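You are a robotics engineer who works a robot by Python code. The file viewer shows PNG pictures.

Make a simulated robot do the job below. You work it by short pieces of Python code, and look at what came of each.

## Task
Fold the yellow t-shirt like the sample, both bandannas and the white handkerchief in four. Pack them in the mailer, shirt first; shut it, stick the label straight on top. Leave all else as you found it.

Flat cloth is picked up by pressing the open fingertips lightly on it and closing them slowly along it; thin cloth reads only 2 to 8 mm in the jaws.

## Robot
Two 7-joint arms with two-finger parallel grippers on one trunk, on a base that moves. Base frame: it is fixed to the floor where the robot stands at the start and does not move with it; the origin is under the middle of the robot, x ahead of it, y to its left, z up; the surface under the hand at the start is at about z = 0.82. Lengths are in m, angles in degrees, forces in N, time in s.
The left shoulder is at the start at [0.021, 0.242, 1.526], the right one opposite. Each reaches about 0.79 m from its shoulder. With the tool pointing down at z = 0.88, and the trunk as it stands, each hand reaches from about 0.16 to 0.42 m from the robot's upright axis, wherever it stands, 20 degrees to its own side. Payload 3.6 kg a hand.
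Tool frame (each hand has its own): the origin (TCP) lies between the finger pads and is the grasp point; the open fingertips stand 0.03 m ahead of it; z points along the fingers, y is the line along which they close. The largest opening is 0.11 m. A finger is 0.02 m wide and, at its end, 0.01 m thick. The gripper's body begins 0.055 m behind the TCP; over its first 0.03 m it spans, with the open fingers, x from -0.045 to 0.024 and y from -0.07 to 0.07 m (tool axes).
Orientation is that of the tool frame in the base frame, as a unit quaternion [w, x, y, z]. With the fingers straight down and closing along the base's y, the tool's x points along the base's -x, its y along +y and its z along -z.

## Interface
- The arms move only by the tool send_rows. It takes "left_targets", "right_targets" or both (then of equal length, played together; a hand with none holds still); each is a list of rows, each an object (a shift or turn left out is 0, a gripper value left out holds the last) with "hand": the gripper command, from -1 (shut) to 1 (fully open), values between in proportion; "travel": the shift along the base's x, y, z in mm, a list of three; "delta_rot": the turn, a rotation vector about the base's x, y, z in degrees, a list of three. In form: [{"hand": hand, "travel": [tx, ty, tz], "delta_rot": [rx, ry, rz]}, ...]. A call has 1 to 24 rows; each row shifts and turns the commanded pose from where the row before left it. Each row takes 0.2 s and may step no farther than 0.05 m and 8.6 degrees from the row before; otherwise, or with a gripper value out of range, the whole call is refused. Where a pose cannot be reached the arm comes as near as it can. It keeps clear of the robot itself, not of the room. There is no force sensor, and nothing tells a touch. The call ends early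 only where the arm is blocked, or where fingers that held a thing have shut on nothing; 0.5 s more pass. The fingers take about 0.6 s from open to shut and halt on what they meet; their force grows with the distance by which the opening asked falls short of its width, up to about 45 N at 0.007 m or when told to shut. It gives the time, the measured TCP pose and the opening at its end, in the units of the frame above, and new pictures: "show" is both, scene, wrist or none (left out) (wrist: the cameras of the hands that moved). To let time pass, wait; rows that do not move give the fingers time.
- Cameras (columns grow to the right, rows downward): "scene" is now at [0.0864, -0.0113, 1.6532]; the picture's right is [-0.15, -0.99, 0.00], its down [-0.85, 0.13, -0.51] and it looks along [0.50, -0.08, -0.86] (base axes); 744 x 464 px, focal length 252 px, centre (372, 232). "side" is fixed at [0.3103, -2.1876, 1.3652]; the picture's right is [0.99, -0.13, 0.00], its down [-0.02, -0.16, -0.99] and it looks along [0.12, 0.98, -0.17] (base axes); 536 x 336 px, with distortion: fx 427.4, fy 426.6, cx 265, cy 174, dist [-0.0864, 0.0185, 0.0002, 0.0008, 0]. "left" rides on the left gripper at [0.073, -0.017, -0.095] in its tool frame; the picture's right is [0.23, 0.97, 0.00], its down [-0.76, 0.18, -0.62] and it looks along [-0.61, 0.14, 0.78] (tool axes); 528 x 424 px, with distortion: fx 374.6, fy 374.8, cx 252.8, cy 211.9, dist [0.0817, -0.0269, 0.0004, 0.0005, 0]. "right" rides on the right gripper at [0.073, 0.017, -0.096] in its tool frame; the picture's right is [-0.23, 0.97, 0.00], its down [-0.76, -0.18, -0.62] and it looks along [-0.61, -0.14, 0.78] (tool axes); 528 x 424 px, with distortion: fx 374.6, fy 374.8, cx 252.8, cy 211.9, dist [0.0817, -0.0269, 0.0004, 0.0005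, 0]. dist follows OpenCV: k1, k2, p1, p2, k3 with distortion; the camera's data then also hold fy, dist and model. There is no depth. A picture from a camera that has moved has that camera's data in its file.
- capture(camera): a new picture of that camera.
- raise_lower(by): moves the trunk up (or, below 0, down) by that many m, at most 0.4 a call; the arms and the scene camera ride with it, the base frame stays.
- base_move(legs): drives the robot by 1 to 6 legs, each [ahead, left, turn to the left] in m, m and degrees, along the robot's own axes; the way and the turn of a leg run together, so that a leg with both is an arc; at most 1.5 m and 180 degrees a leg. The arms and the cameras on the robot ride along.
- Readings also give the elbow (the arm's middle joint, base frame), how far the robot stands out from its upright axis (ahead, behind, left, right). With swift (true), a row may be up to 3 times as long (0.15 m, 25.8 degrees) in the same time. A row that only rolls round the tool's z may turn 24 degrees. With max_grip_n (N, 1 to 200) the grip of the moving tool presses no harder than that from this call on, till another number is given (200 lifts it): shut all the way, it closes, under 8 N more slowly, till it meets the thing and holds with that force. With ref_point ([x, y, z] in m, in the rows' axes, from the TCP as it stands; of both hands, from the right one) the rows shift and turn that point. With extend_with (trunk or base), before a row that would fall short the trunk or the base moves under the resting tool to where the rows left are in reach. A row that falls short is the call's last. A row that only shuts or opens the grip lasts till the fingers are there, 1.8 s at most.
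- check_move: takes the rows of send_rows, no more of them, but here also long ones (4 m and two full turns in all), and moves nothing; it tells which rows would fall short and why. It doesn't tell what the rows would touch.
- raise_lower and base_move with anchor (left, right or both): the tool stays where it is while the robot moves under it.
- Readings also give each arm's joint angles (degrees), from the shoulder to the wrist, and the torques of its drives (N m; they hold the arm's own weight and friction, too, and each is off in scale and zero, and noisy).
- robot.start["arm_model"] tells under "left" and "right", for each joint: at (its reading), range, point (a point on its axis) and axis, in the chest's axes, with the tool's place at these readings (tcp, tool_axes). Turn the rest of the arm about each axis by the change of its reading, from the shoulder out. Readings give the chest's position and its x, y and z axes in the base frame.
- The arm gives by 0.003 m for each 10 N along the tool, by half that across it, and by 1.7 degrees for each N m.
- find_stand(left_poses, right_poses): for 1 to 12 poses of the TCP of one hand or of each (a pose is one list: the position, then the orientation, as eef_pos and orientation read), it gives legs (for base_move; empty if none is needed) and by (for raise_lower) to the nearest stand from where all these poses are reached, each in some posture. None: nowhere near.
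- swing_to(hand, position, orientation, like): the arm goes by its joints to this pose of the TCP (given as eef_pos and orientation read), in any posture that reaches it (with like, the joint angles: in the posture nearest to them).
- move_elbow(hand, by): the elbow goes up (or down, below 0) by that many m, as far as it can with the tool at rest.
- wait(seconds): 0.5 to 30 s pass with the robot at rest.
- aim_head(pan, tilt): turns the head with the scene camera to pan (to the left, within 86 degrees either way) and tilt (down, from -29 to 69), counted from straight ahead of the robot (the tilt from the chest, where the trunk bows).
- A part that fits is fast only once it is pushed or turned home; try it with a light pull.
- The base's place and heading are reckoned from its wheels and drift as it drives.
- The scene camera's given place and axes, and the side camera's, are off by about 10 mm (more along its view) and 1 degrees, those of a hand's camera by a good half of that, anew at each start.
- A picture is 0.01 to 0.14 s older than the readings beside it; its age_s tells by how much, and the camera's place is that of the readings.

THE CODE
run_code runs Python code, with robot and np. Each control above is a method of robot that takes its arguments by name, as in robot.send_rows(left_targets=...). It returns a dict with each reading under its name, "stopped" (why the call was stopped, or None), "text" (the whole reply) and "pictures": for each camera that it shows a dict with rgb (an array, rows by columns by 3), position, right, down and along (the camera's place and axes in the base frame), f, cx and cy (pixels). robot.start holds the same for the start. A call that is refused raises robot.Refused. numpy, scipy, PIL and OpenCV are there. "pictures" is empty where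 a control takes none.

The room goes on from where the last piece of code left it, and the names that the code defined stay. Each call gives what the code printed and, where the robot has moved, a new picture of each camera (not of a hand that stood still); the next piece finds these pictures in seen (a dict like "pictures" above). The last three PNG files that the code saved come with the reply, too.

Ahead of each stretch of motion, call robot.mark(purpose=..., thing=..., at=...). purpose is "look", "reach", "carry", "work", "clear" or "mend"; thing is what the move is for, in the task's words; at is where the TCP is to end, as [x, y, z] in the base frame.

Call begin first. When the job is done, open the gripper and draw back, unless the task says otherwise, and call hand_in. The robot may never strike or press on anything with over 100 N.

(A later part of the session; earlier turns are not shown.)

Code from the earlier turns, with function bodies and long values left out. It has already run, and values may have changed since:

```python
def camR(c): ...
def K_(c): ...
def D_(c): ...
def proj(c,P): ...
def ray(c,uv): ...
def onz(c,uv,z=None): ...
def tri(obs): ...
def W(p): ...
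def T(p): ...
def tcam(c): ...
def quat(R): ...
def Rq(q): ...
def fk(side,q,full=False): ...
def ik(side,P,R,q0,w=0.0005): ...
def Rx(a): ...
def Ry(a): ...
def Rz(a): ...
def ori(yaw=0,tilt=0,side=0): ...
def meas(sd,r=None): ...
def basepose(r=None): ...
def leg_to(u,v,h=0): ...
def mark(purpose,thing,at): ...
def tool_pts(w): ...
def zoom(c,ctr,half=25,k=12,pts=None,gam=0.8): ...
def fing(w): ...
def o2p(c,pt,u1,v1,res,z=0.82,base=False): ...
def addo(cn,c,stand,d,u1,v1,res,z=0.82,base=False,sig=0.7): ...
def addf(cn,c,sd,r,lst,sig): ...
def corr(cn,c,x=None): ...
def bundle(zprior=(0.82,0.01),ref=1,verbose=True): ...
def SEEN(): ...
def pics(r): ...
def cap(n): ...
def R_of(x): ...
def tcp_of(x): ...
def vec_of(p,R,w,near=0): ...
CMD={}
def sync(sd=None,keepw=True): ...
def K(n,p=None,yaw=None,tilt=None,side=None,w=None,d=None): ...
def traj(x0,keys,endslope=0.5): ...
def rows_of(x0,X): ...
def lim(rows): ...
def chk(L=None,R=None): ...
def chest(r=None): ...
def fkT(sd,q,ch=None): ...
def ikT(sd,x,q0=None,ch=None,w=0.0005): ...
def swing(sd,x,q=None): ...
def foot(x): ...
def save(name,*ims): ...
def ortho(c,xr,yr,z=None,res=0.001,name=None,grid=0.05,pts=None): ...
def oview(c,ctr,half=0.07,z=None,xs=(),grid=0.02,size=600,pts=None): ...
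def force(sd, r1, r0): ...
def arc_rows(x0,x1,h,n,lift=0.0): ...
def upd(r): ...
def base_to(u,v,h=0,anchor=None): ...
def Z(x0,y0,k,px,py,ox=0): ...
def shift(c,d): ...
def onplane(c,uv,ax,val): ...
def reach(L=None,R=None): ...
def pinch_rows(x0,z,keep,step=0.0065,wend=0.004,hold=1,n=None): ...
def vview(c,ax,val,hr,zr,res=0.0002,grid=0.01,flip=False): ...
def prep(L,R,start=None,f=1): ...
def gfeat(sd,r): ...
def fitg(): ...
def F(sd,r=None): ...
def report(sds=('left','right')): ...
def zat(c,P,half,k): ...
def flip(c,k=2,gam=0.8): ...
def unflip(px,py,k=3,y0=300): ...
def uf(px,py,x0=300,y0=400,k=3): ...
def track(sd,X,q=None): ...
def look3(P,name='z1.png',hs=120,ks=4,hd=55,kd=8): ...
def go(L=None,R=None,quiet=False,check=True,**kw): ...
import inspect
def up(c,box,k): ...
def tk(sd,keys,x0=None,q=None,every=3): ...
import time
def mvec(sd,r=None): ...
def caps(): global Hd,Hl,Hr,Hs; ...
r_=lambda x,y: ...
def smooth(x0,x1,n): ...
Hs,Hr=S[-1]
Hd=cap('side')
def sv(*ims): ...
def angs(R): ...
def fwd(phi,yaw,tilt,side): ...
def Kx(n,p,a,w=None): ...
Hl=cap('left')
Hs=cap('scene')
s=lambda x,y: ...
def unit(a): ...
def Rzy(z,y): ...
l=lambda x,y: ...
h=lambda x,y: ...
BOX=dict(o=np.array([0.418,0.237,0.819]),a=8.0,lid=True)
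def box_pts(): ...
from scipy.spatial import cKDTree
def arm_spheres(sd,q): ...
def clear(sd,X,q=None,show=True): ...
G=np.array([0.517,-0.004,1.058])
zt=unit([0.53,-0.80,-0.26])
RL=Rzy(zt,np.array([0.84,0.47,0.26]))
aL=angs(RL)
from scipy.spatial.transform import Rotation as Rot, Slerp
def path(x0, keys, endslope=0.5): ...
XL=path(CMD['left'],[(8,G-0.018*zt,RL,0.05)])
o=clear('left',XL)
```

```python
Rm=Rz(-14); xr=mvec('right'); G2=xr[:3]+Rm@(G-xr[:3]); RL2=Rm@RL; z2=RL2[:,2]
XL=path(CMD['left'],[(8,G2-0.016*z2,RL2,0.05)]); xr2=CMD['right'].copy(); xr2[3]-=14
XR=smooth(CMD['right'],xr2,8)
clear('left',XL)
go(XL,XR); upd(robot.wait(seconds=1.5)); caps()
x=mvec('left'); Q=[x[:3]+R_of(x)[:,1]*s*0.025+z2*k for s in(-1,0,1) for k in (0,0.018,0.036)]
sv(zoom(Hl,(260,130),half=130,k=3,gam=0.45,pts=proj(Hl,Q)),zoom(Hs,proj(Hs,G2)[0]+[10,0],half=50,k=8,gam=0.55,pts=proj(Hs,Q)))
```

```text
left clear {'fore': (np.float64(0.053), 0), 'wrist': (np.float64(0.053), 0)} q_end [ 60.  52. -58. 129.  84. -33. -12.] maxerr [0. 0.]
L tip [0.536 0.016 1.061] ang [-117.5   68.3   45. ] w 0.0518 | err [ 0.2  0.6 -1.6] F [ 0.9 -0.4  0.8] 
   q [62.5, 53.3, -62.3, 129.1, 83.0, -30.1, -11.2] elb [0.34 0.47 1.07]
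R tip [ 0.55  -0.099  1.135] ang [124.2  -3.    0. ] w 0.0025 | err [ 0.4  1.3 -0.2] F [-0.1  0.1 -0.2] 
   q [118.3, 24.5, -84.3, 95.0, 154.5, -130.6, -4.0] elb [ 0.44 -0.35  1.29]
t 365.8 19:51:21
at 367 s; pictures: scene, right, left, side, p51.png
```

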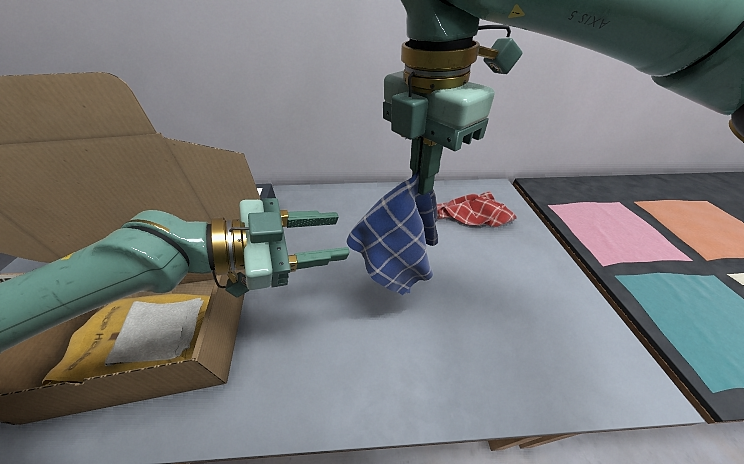

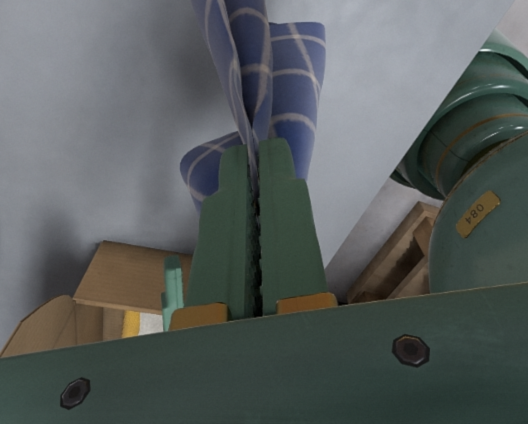

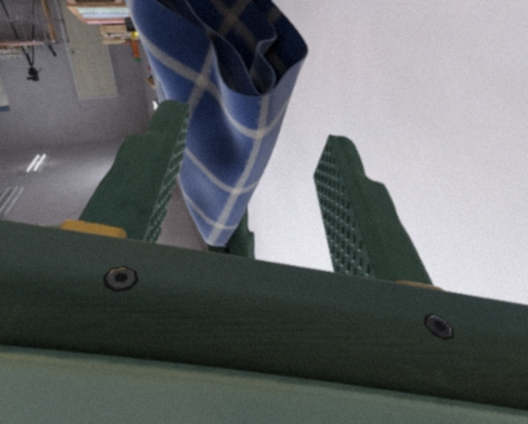

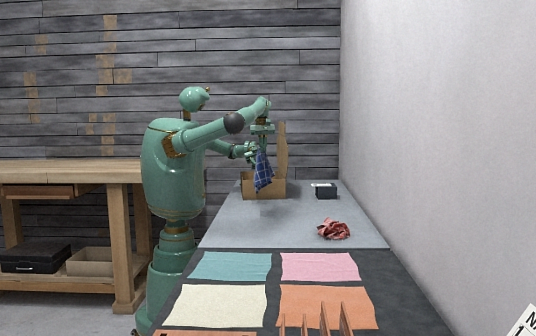

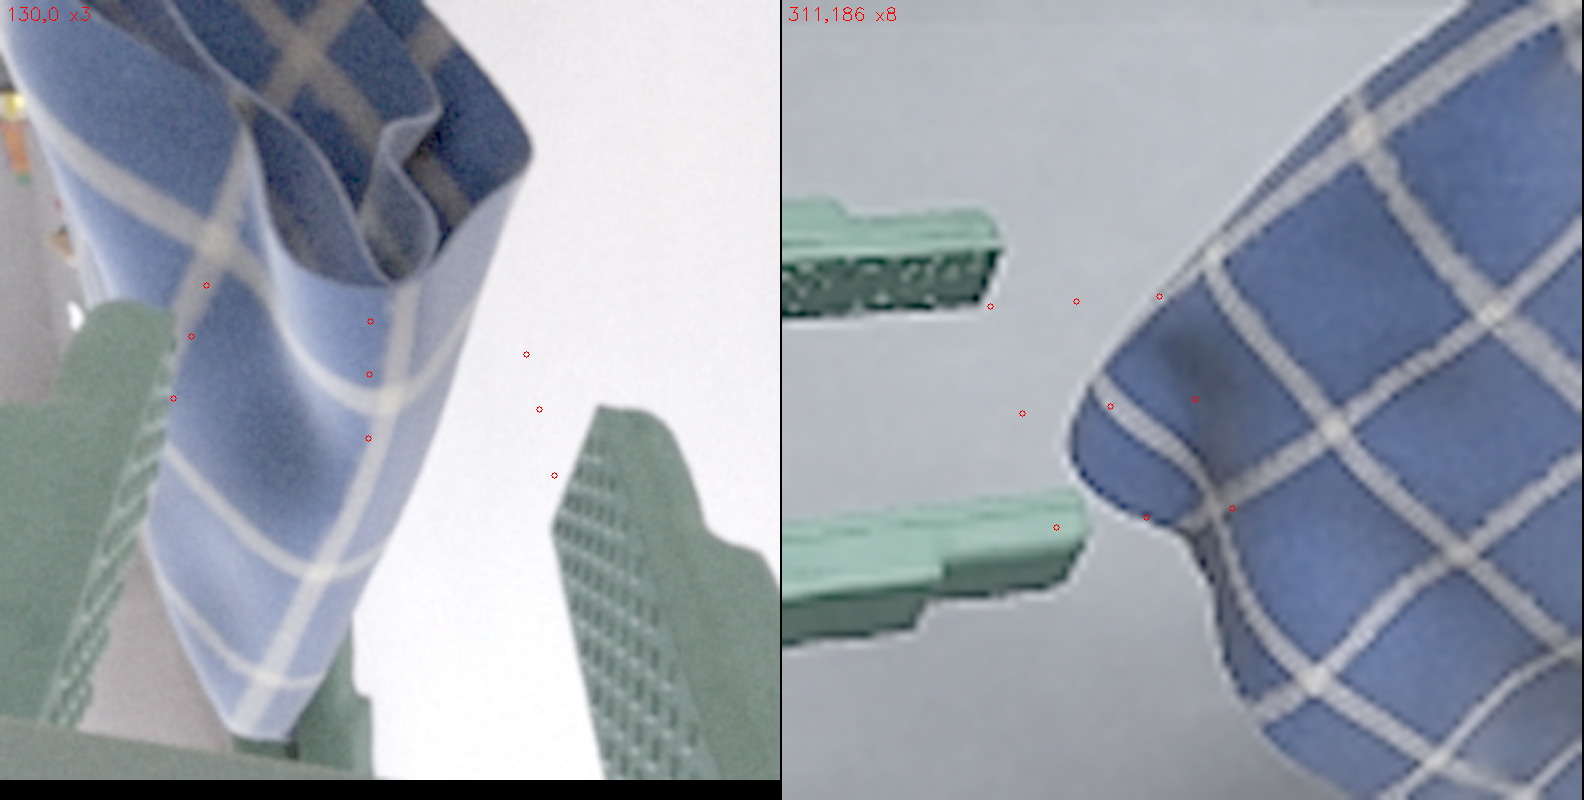

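```python
P,res=tri([(Hl,Z(130,0,3,388,402)),(Hs,Z(311,186,8,1098,382,782))]); print(P,res,R_of(x).T@(P-x[:3]))
tgt=P+0.024*z2+0.006*RL2[:,0]+[0,0,0.001]
X=traj(CMD['left'],[K(4,p=tgt),K(1),K(1),K(1)]); X[4,6]=0.03; X[5:,6]=0
go(X); caps()
sv(zoom(Hl,(260,130),half=130,k=3,gam=0.45),zoom(Hs,proj(Hs,G2)[0]+[25,0],half=65,k=6,gam=0.55))
```

```text
[0.544 0.002 1.06 ] [array([0.7, 0.6]), array([0.1, 0.2])] [-0.003  0.004  0.016]
L tip [ 0.553 -0.017  1.047] ang [-117.4   68.4   44.7] w 0.0032 | err [ 0.4  0.6 -1.6] F [ 0.2 -0.4  1.1] 
   q [62.2, 45.3, -63.5, 123.7, 77.2, -32.1, -7.8] elb [0.36 0.44 1.05]
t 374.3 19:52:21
at 375 s; pictures: scene, left, side, p52.png
```

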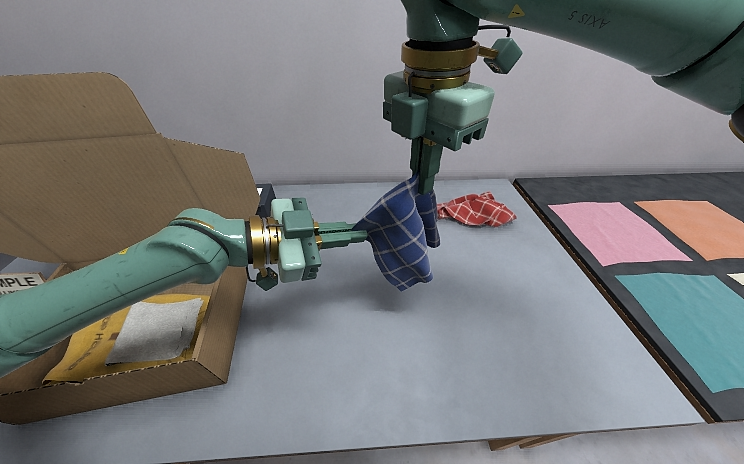

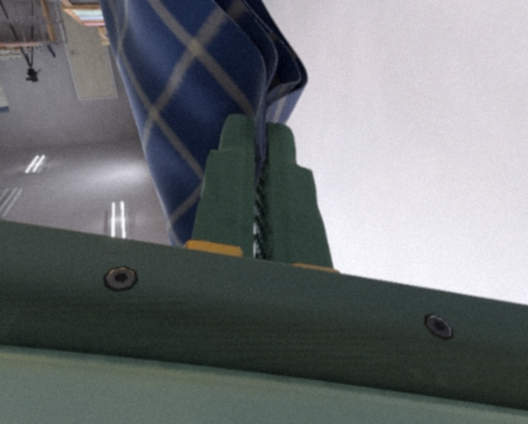

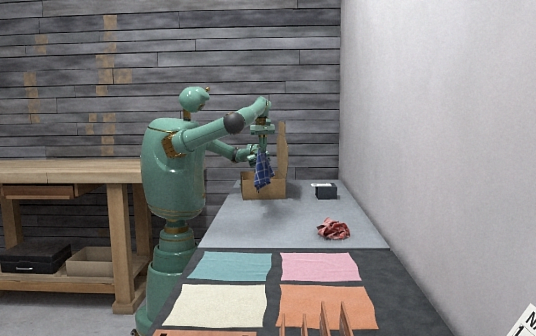

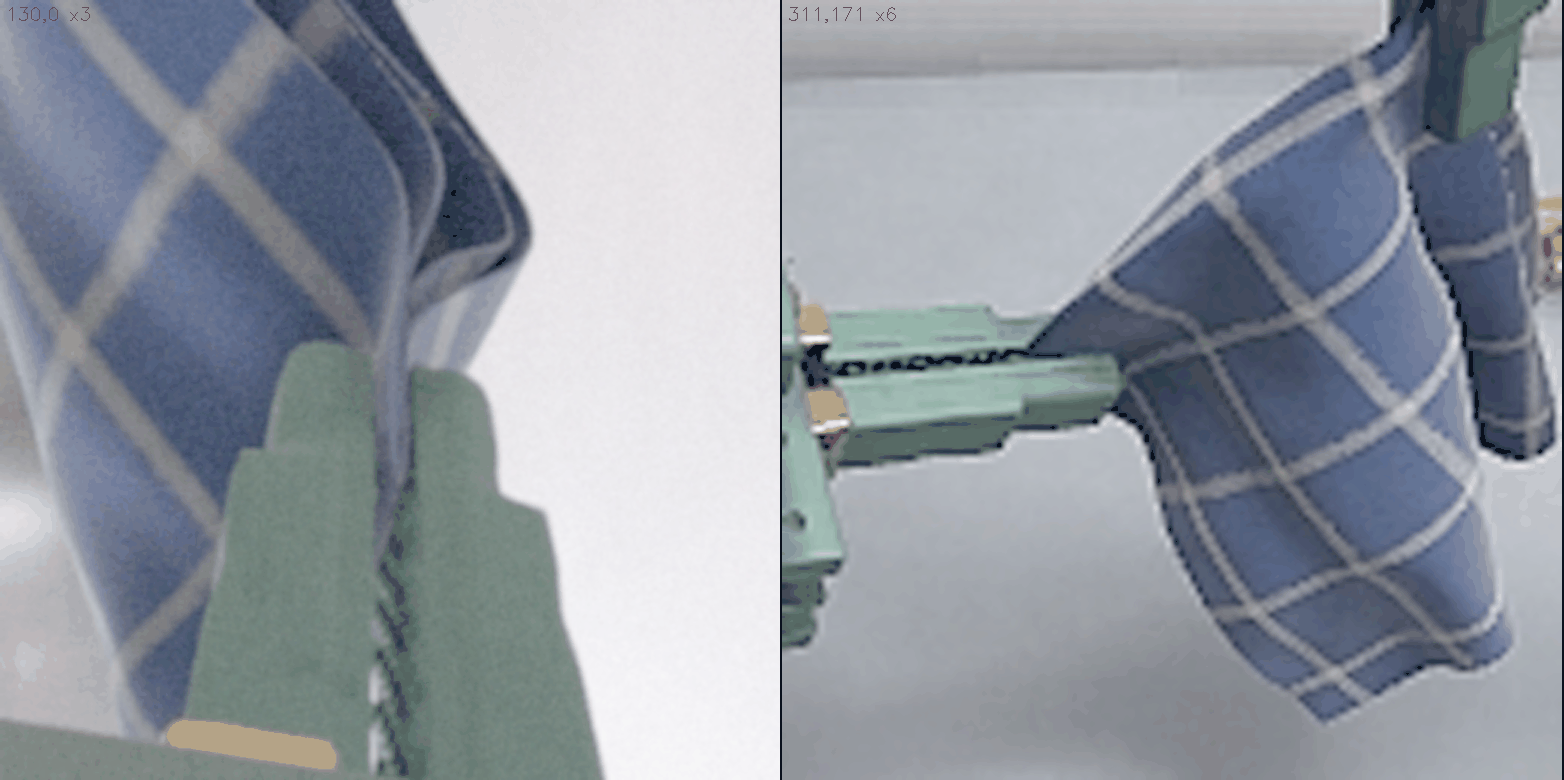

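```python
eL=np.array([0.010,0,-0.033]); eR=np.array([0.004,0,-0.031])
def ends(XL,XR): return np.array([np.linalg.norm(a[:3]+R_of(a)@eL-b[:3]-R_of(b)@eR) for a,b in zip(XL,XR)])
XL=path(CMD['left'],[(11,(0.50,0.03,1.10),ori(-90,15,0),None)])
XR=path(CMD['right'],[(11,(0.50,-0.102,1.10),ori(90,17,0),None)])
print(ends([CMD['left']],[CMD['right']]),ends(XL,XR)); clear('left',XL); clear('right',XR)
go(XL,XR); time.sleep(1.5); caps()
P=np.array([0.50,-0.036,1.05])
sv(zat(Hs,P,90,5),zat(Hd,P,25,14))
sv(Hr['rgb'],Hl['rgb'])
```

```text
[0.167] [0.164 0.161 0.158 0.156 0.155 0.155 0.156 0.158 0.16  0.162 0.163]
left clear {} q_end [115.  30. -85. 110. 140. -99.  23.] maxerr [0. 0.]
right clear {} q_end [ 110.   41.  -80.  115.  143. -104.   19.] maxerr [0. 0.]
L tip [0.5   0.031 1.098] ang [-89.7  15.   -0. ] w 0.0032 | err [ 0.   0.8 -1.8] F [ 0.  -0.2  1.4] 
   q [114.5, 29.6, -84.6, 110.1, 140.2, -99.4, 23.3] elb [0.43 0.37 1.26]
R tip [ 0.501 -0.102  1.101] ang [90.2 17.1  0.2] w 0.0025 | err [0.6 0.4 0.6] F [-0.   0.3 -0.1] 
   q [110.8, 41.3, -80.1, 114.8, 143.0, -103.4, 18.3] elb [ 0.41 -0.43  1.24]
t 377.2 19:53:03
at 378 s; pictures: scene, right, left, side, p53.png, p54.png
```

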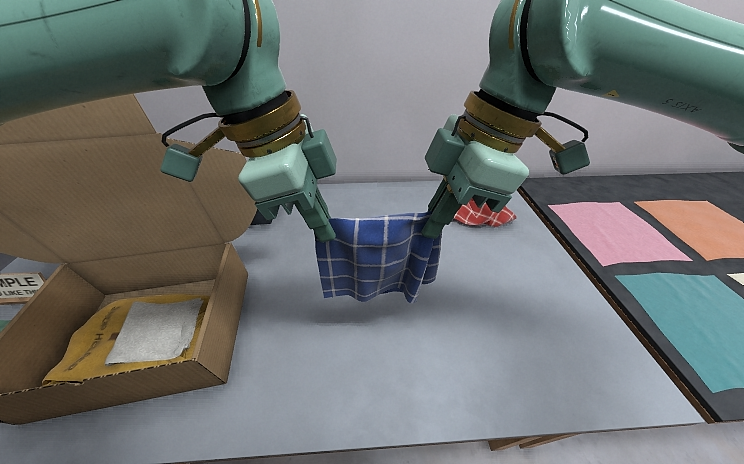

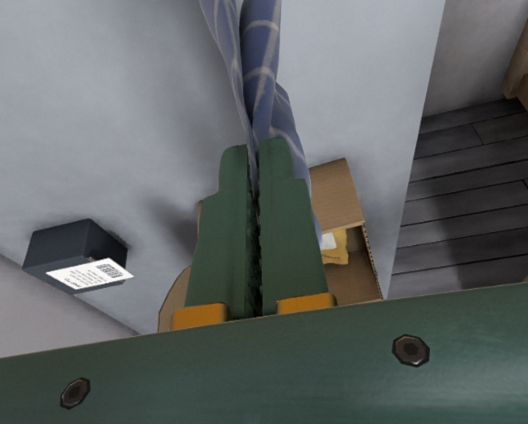

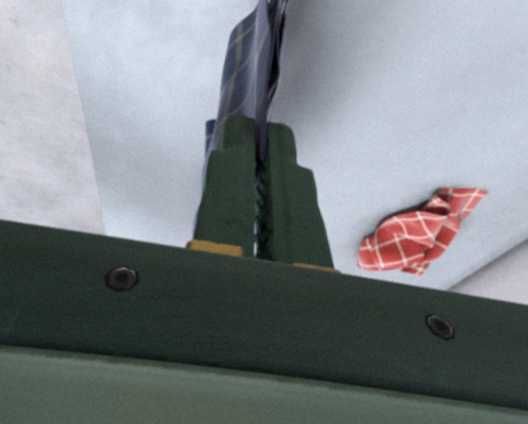

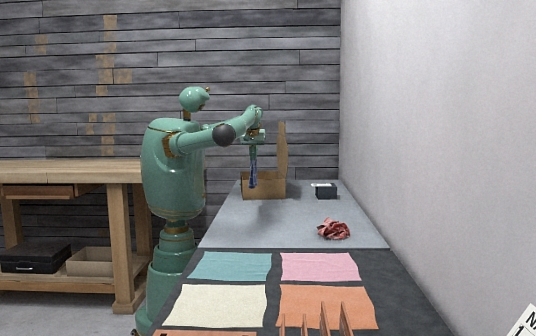

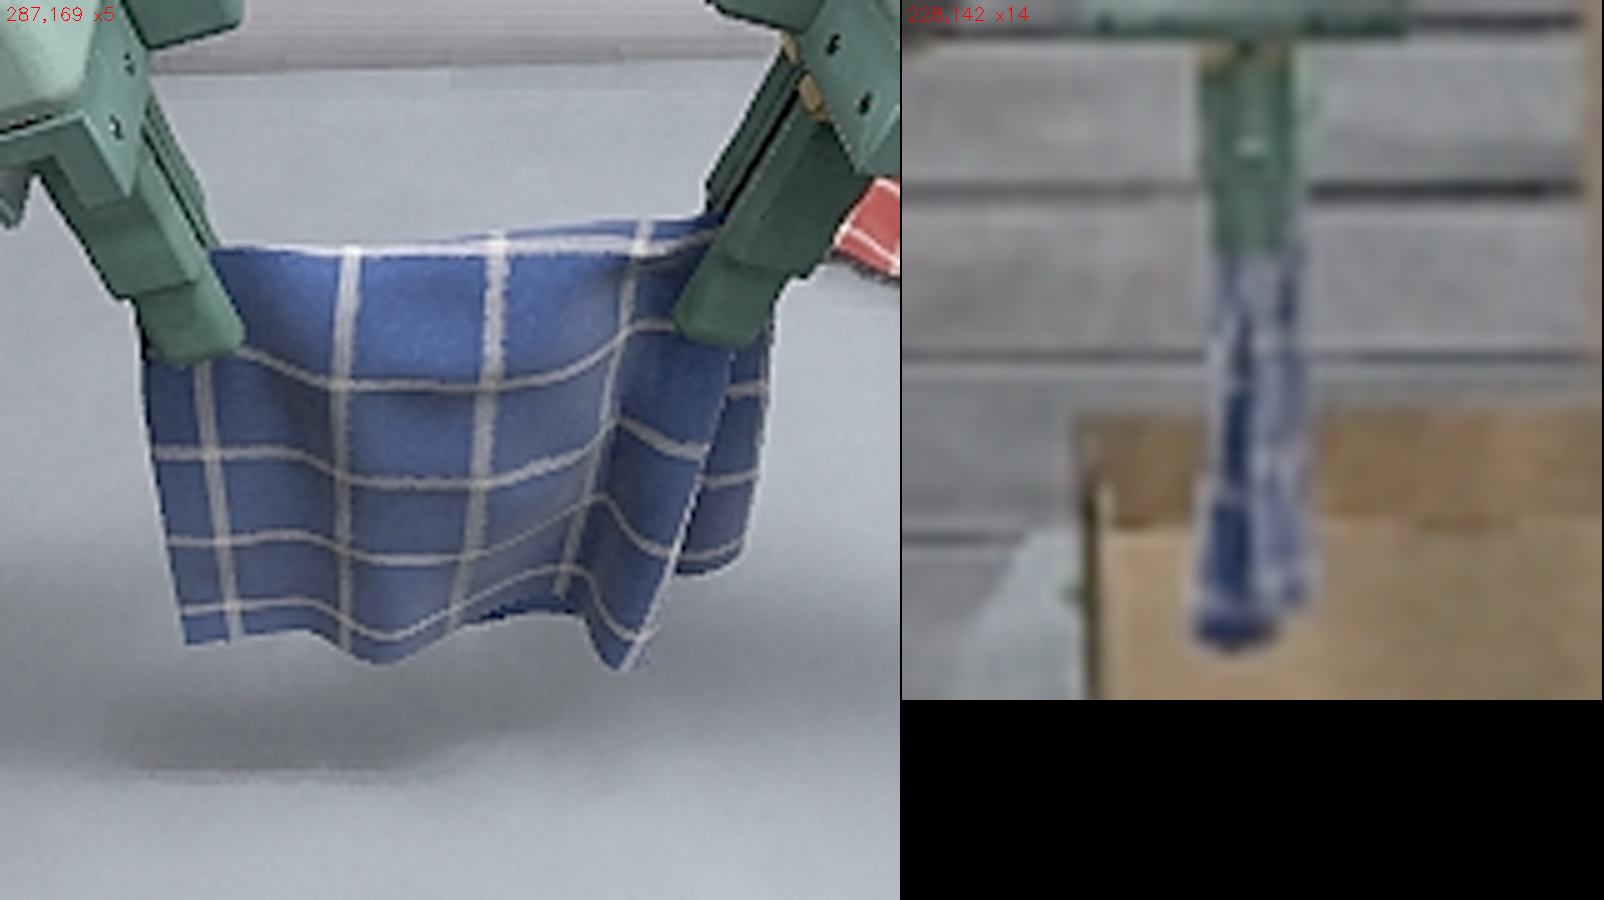

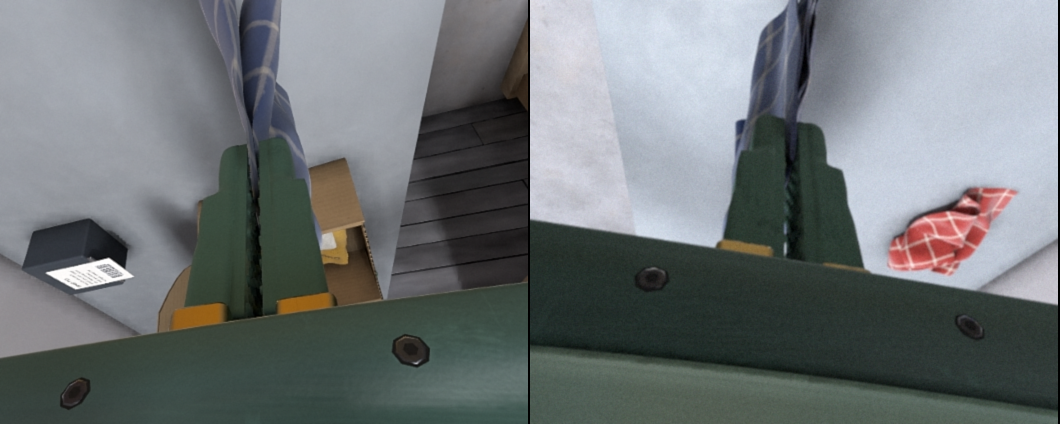

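```python
def B(x,y,z): return np.r_[(BOX['o']+Rz(BOX['a'])@[x,y,0])[:2],z]
bp=B(0.124-0.53,0.16+0.025,0); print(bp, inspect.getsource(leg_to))
mark('carry','blue bandanna',B(0.0,0.15,1.13))
base_to(bp[0],bp[1],8); caps()
print(chest()[0])
```

```text
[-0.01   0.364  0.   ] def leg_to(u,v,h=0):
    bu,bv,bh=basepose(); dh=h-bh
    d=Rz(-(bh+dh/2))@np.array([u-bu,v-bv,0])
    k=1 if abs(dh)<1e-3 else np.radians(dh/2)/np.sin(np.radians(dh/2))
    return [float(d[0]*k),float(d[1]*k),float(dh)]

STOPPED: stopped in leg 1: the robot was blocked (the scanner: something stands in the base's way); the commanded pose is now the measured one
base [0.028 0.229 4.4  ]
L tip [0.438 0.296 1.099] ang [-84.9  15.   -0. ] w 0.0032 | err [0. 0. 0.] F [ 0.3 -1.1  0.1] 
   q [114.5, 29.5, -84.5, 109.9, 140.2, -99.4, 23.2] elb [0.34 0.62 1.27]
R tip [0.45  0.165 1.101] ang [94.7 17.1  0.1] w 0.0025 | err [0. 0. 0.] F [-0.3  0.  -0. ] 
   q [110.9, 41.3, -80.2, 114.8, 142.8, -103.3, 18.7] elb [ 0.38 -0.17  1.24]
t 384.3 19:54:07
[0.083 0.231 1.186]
at 384 s; pictures: scene, right, left, side
```

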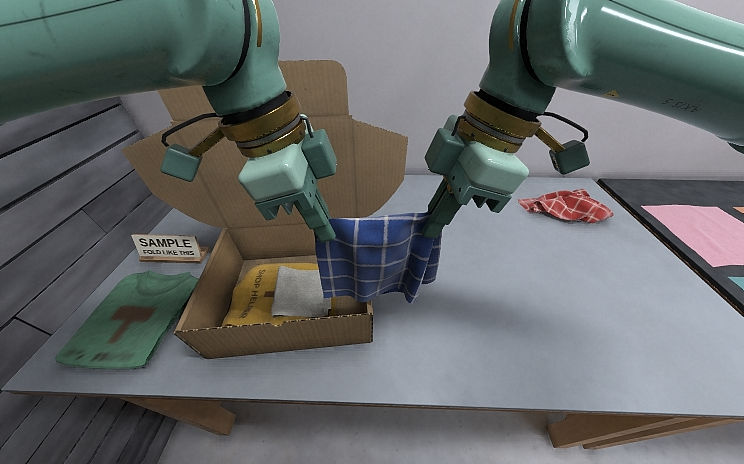

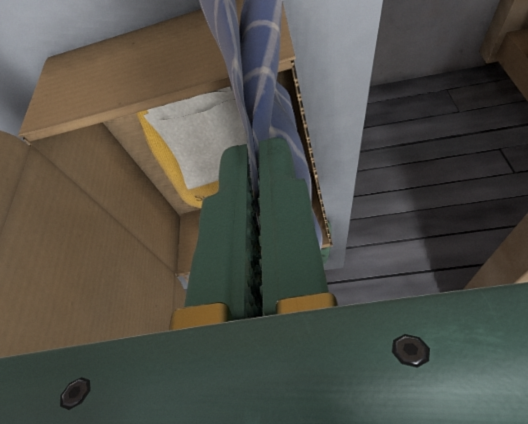

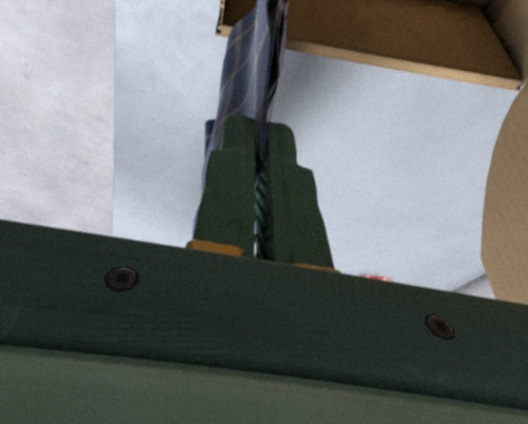

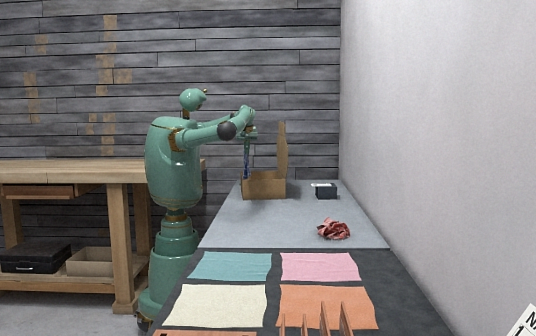

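```python
print('bench leg',onz(Hd,[(126,311)],0.0))
sv(zoom(Hs,(275,290),half=110,k=4,gam=0.7),zoom(Hr,(190,130),half=130,k=3,gam=0.7))
print(onz(Hs,[(373,342),(206,358)],0.819),onz(Hs,[(372,314),(174,333),(225,229)],0.93))
ortho(Hr,(0.36,0.70),(0.20,0.60),z=0.842,res=0.0005,name='o11.png',grid=0.02);
```

```text
bench leg [[-0.408  0.454  0.   ]]
[[0.419 0.233 0.819]
 [0.379 0.552 0.819]] [[0.421 0.236 0.93 ]
 [0.378 0.553 0.93 ]
 [0.621 0.579 0.93 ]]
at 384 s; pictures: p55.png, o11.png
```

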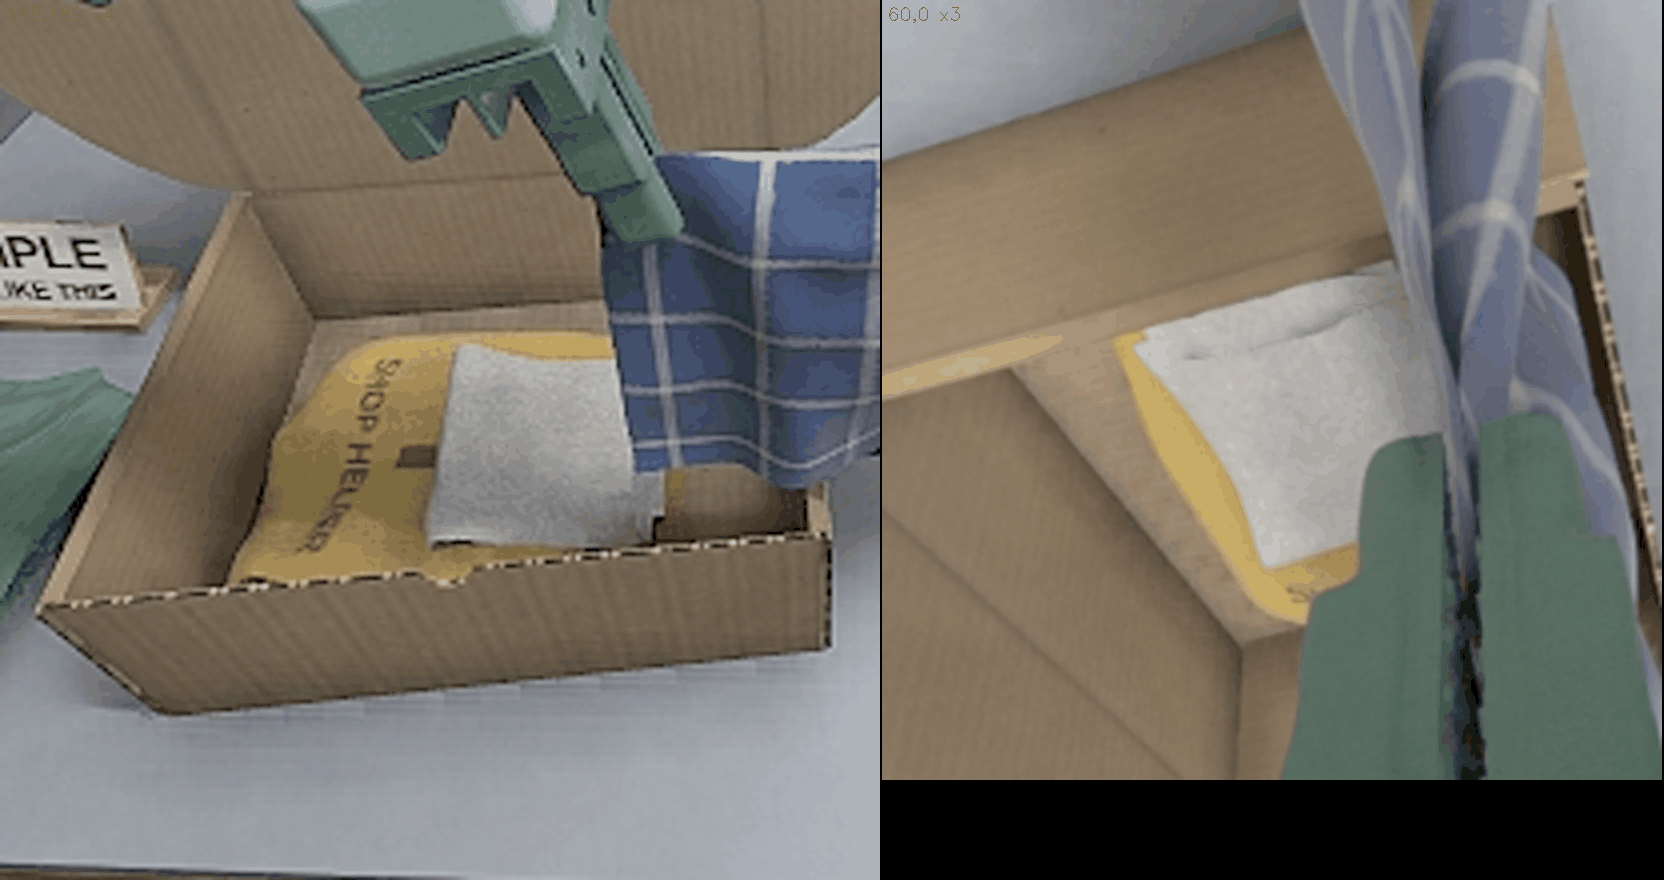

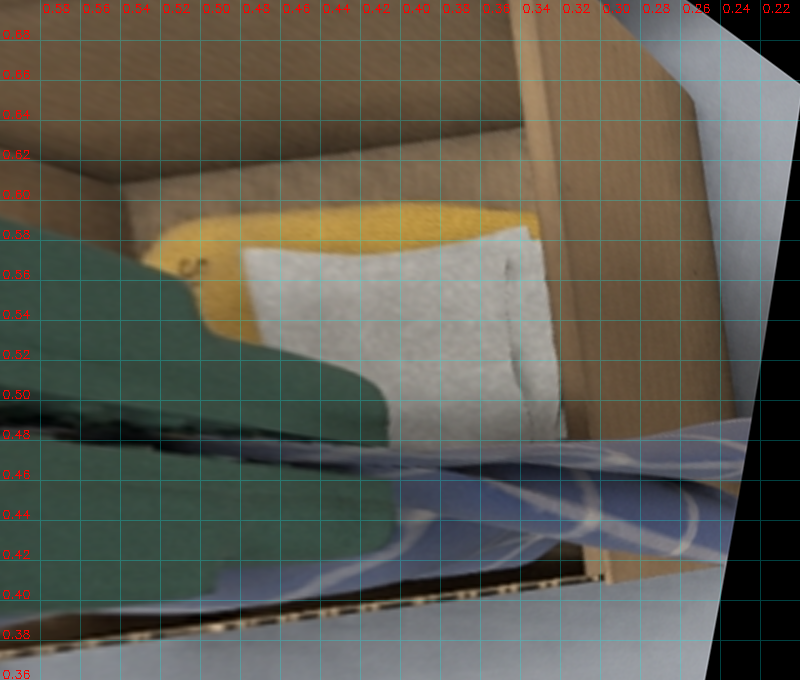

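```python
BOX.update(o=np.array([0.419,0.234,0.819]),a=7.3); A_=BOX['a']
def pair(seq,yc,half,tl=10,tr=9,wl=None,wr=None):
    L=[K(n,p=B(x,yc+half,z),yaw=-90+A_,tilt=tl,side=s) for n,x,z,s in seq]
    R=[K(n,p=B(x,yc-half,z+0.003),yaw=90+A_,tilt=tr,side=-s) for n,x,z,s in seq]
    return traj(CMD['left'],L),traj(CMD['right'],R)
seq=[(6,-0.035,1.085,0),(4,-0.035,0.975,0),(3,0.025,0.955,-8),(3,0.095,0.945,-8),(2,0.135,0.918,-4),(2,0.16,0.886,0),(2,0.173,0.865,0)]
XL,XR=pair(seq,0.16,0.0695)
print(ends(XL,XR)); oL=clear('left',XL); oR=clear('right',XR); print(np.round(oL[[5,9,12,21],:7]),np.round(oR[[5,9,12,21],:7]))
print(reach(XL,XR))
```

```text
[0.163 0.163 0.163 0.163 0.163 0.163 0.163 0.163 0.163 0.163 0.163 0.163 0.163 0.163 0.163 0.163 0.163 0.163 0.163 0.163 0.163 0.163]
left clear {'fore': (np.float64(0.027), 21), 'wrist': (np.float64(0.027), 21), 'flange': (np.float64(0.03), 21), 'body': (0.015, 21), 'cam': (0.027, 21), 'finger': (0.027, 11)} q_end [ 85.  41. -88.  83. 114. -89. -20.] maxerr [0. 0.]
right clear {'fore': (np.float64(0.027), 21), 'wrist': (np.float64(0.027), 21), 'flange': (np.float64(0.03), 21), 'body': (0.015, 21), 'cam': (0.031, 21), 'finger': (0.03, 11)} q_end [ 87.  -6. -91.  49. 114. -91. -11.] maxerr [0. 0.]
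[[ 119.   62.  -86.  133.  149. -109.   21.]
 [ 101.   64.  -90.  138.  123.  -97.   16.]
 [  97.   56.  -91.  118.  131. -100.    3.]
 [  85.   41.  -88.   83.  114.  -89.  -20.]] [[118.   9. -86. 106. 140. -99.  36.]
 [105.   8. -93. 111. 120. -92.  37.]
 [ 98.   7. -92.  92. 128. -97.  20.]
 [ 87.  -6. -91.  49. 114. -91. -11.]]
every row is in reach
at 384 s; pictures: scene, side
```

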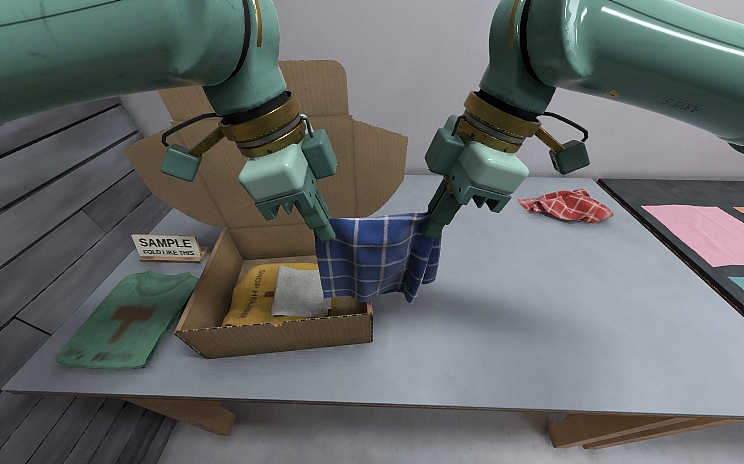

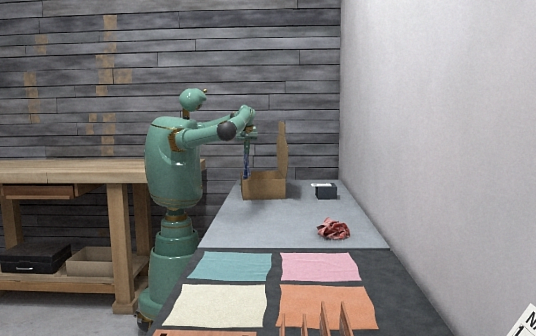

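```python
mark('carry','blue bandanna',B(0.173,0.16,0.895))
go(XL,XR); caps()
sv(zat(Hs,B(0.12,0.16,0.86),80,6))
sv(Hr['rgb'],Hl['rgb'])
```

```text
L tip [0.562 0.484 0.865] ang [-82.9  10.   -0.1] w 0.0032 | err [ 0.3  0.3 -0.5] F [-0.3 -0.8  0.4] 
   q [84.0, 40.5, -86.3, 83.0, 114.0, -90.8, -19.3] elb [0.31 0.68 1.12]
R tip [0.579 0.345 0.868] ang [97.2  9.2  0. ] w 0.0025 | err [-0.4 -0.4 -0. ] F [-0.8 -0.   1.5] 
   q [87.1, -5.4, -89.9, 49.9, 113.2, -91.0, -10.7] elb [0.42 0.08 1.12]
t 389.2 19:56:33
at 389 s; pictures: scene, right, left, side, p56.png, p57.png
```

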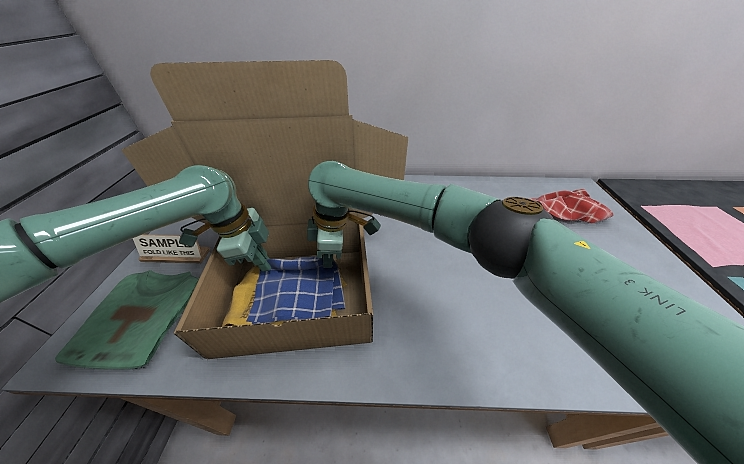

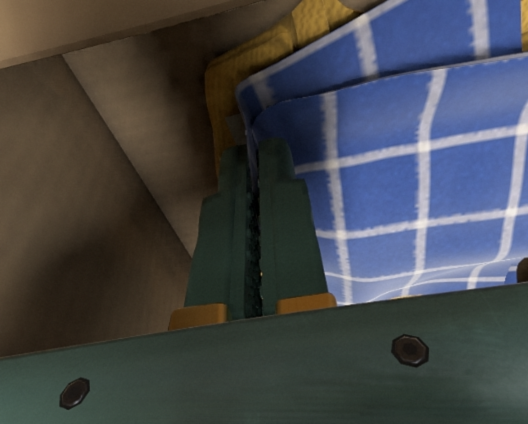

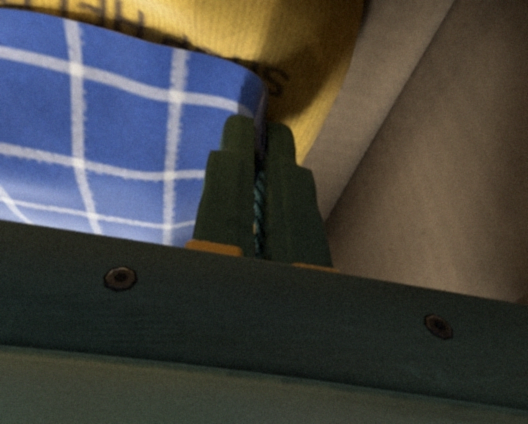

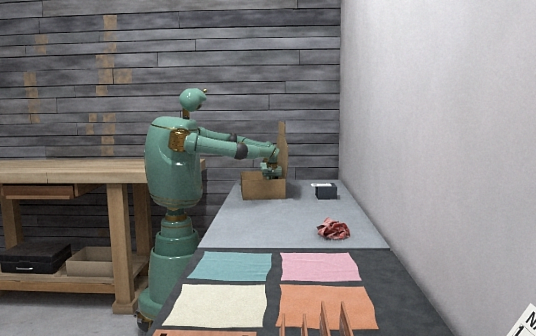

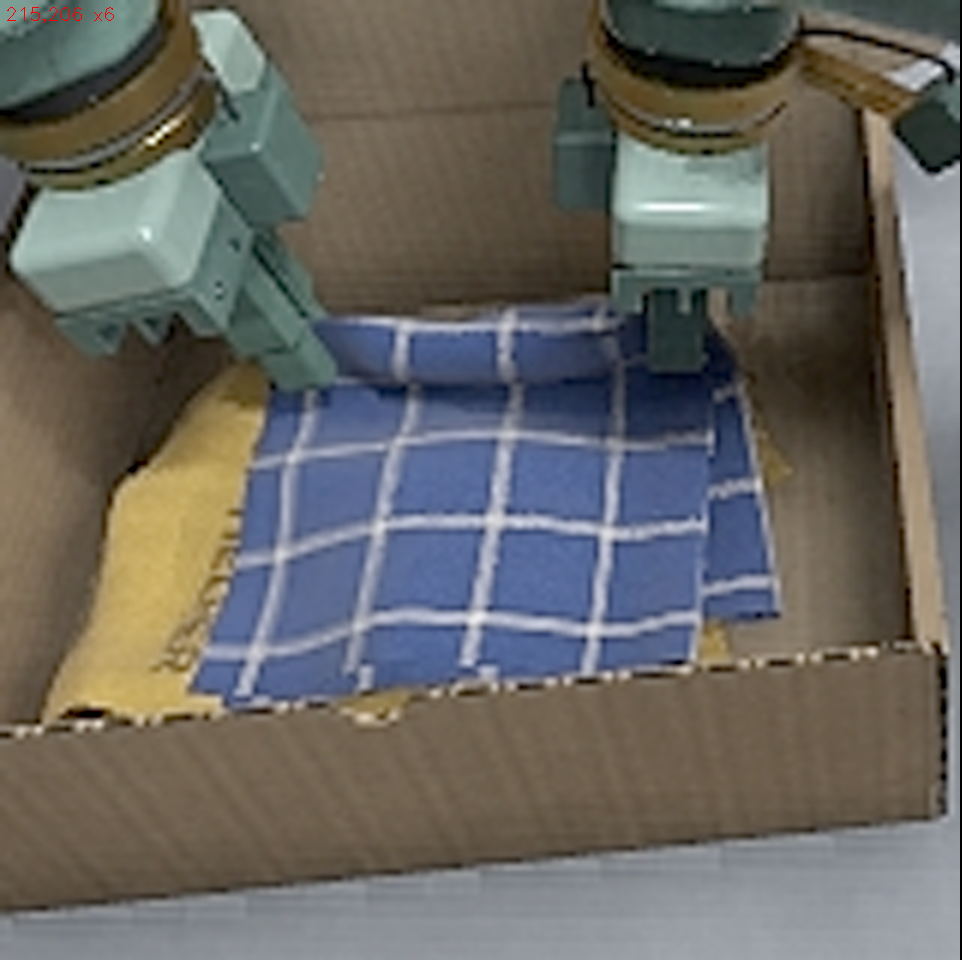

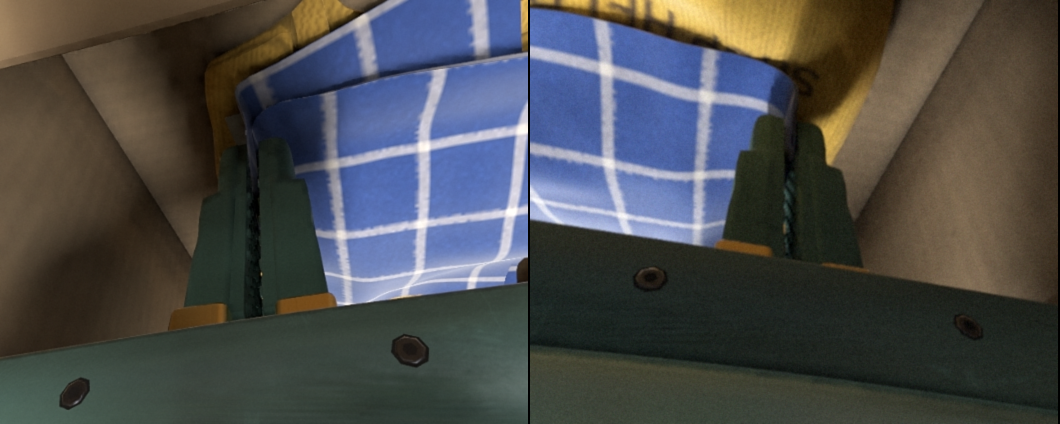

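```python
mark('clear','blue bandanna',B(0.13,0.16,1.0))
dx=Rz(A_)@np.array([1,0,0]); dy=Rz(A_)@np.array([0,1,0])
pl,pr=CMD['left'][:3].copy(),CMD['right'][:3].copy()
mk=lambda p,s:[K(1,w=0.016),K(2,p=p+0.008*dx+[0,0,0.004],side=s*-3),K(2,p=p+0.018*dx+[0,0,0.02],side=s*3),K(2,p=p+0.014*dx+[0,0,0.05],side=s*6),K(4,p=p-0.045*dx+s*0.02*dy+[0,0,0.11],side=s*8)]
XL=traj(CMD['left'],mk(pl,1)); XR=traj(CMD['right'],mk(pr,-1))
XL[:,5]=np.maximum(XL[:,5],0); XR[:,5]=np.minimum(XR[:,5],0); XL[:3,5]=[0,1,2]; XR[:3,5]=[0,-1,-2]
XL[3:,5]=np.maximum(XL[3:,5],4); XR[3:,5]=np.minimum(XR[3:,5],-4)
clear('left',XL);clear('right',XR)
go(XL,XR); caps()
sv(zat(Hs,B(0.12,0.16,0.86),80,6))
sv(Hr['rgb'],Hl['rgb'])
ortho(Hs,(0.40,0.66),(0.24,0.58),z=0.846,res=0.0004,name='o12.png',grid=0.02);
```

```text
left clear {'fore': (np.float64(0.024), 4), 'wrist': (np.float64(0.024), 4), 'flange': (np.float64(0.023), 4), 'body': (0.004, 4), 'cam': (0.027, 0), 'finger': (0.043, 4)} q_end [ 95.  54. -85. 108. 117. -96.  -4.] maxerr [0. 0.]
right clear {'fore': (np.float64(0.025), 4), 'wrist': (np.float64(0.024), 4), 'flange': (np.float64(0.023), 4), 'body': (0.004, 4), 'cam': (0.031, 0), 'finger': (0.043, 4)} q_end [101.   8. -91.  84. 115. -94.  13.] maxerr [0. 0.]
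L tip [0.514 0.498 0.975] ang [-82.6  10.    7.9] w 0.0162 | err [-0.2  0.5 -0.5] F [-0.5  0.3  1.1] 
   q [96.1, 54.6, -85.8, 107.8, 117.2, -95.6, -4.6] elb [0.27 0.73 1.18]
R tip [0.536 0.32  0.978] ang [97.1  9.1 -7.8] w 0.0166 | err [-0.7 -0.6 -0.4] F [-0.2 -0.3  1.6] 
   q [101.0, 8.2, -91.4, 84.1, 115.6, -93.7, 12.7] elb [0.43 0.   1.2 ]
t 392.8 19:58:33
at 393 s; pictures: scene, right, left, side, p58.png, p59.png, o12.png
```

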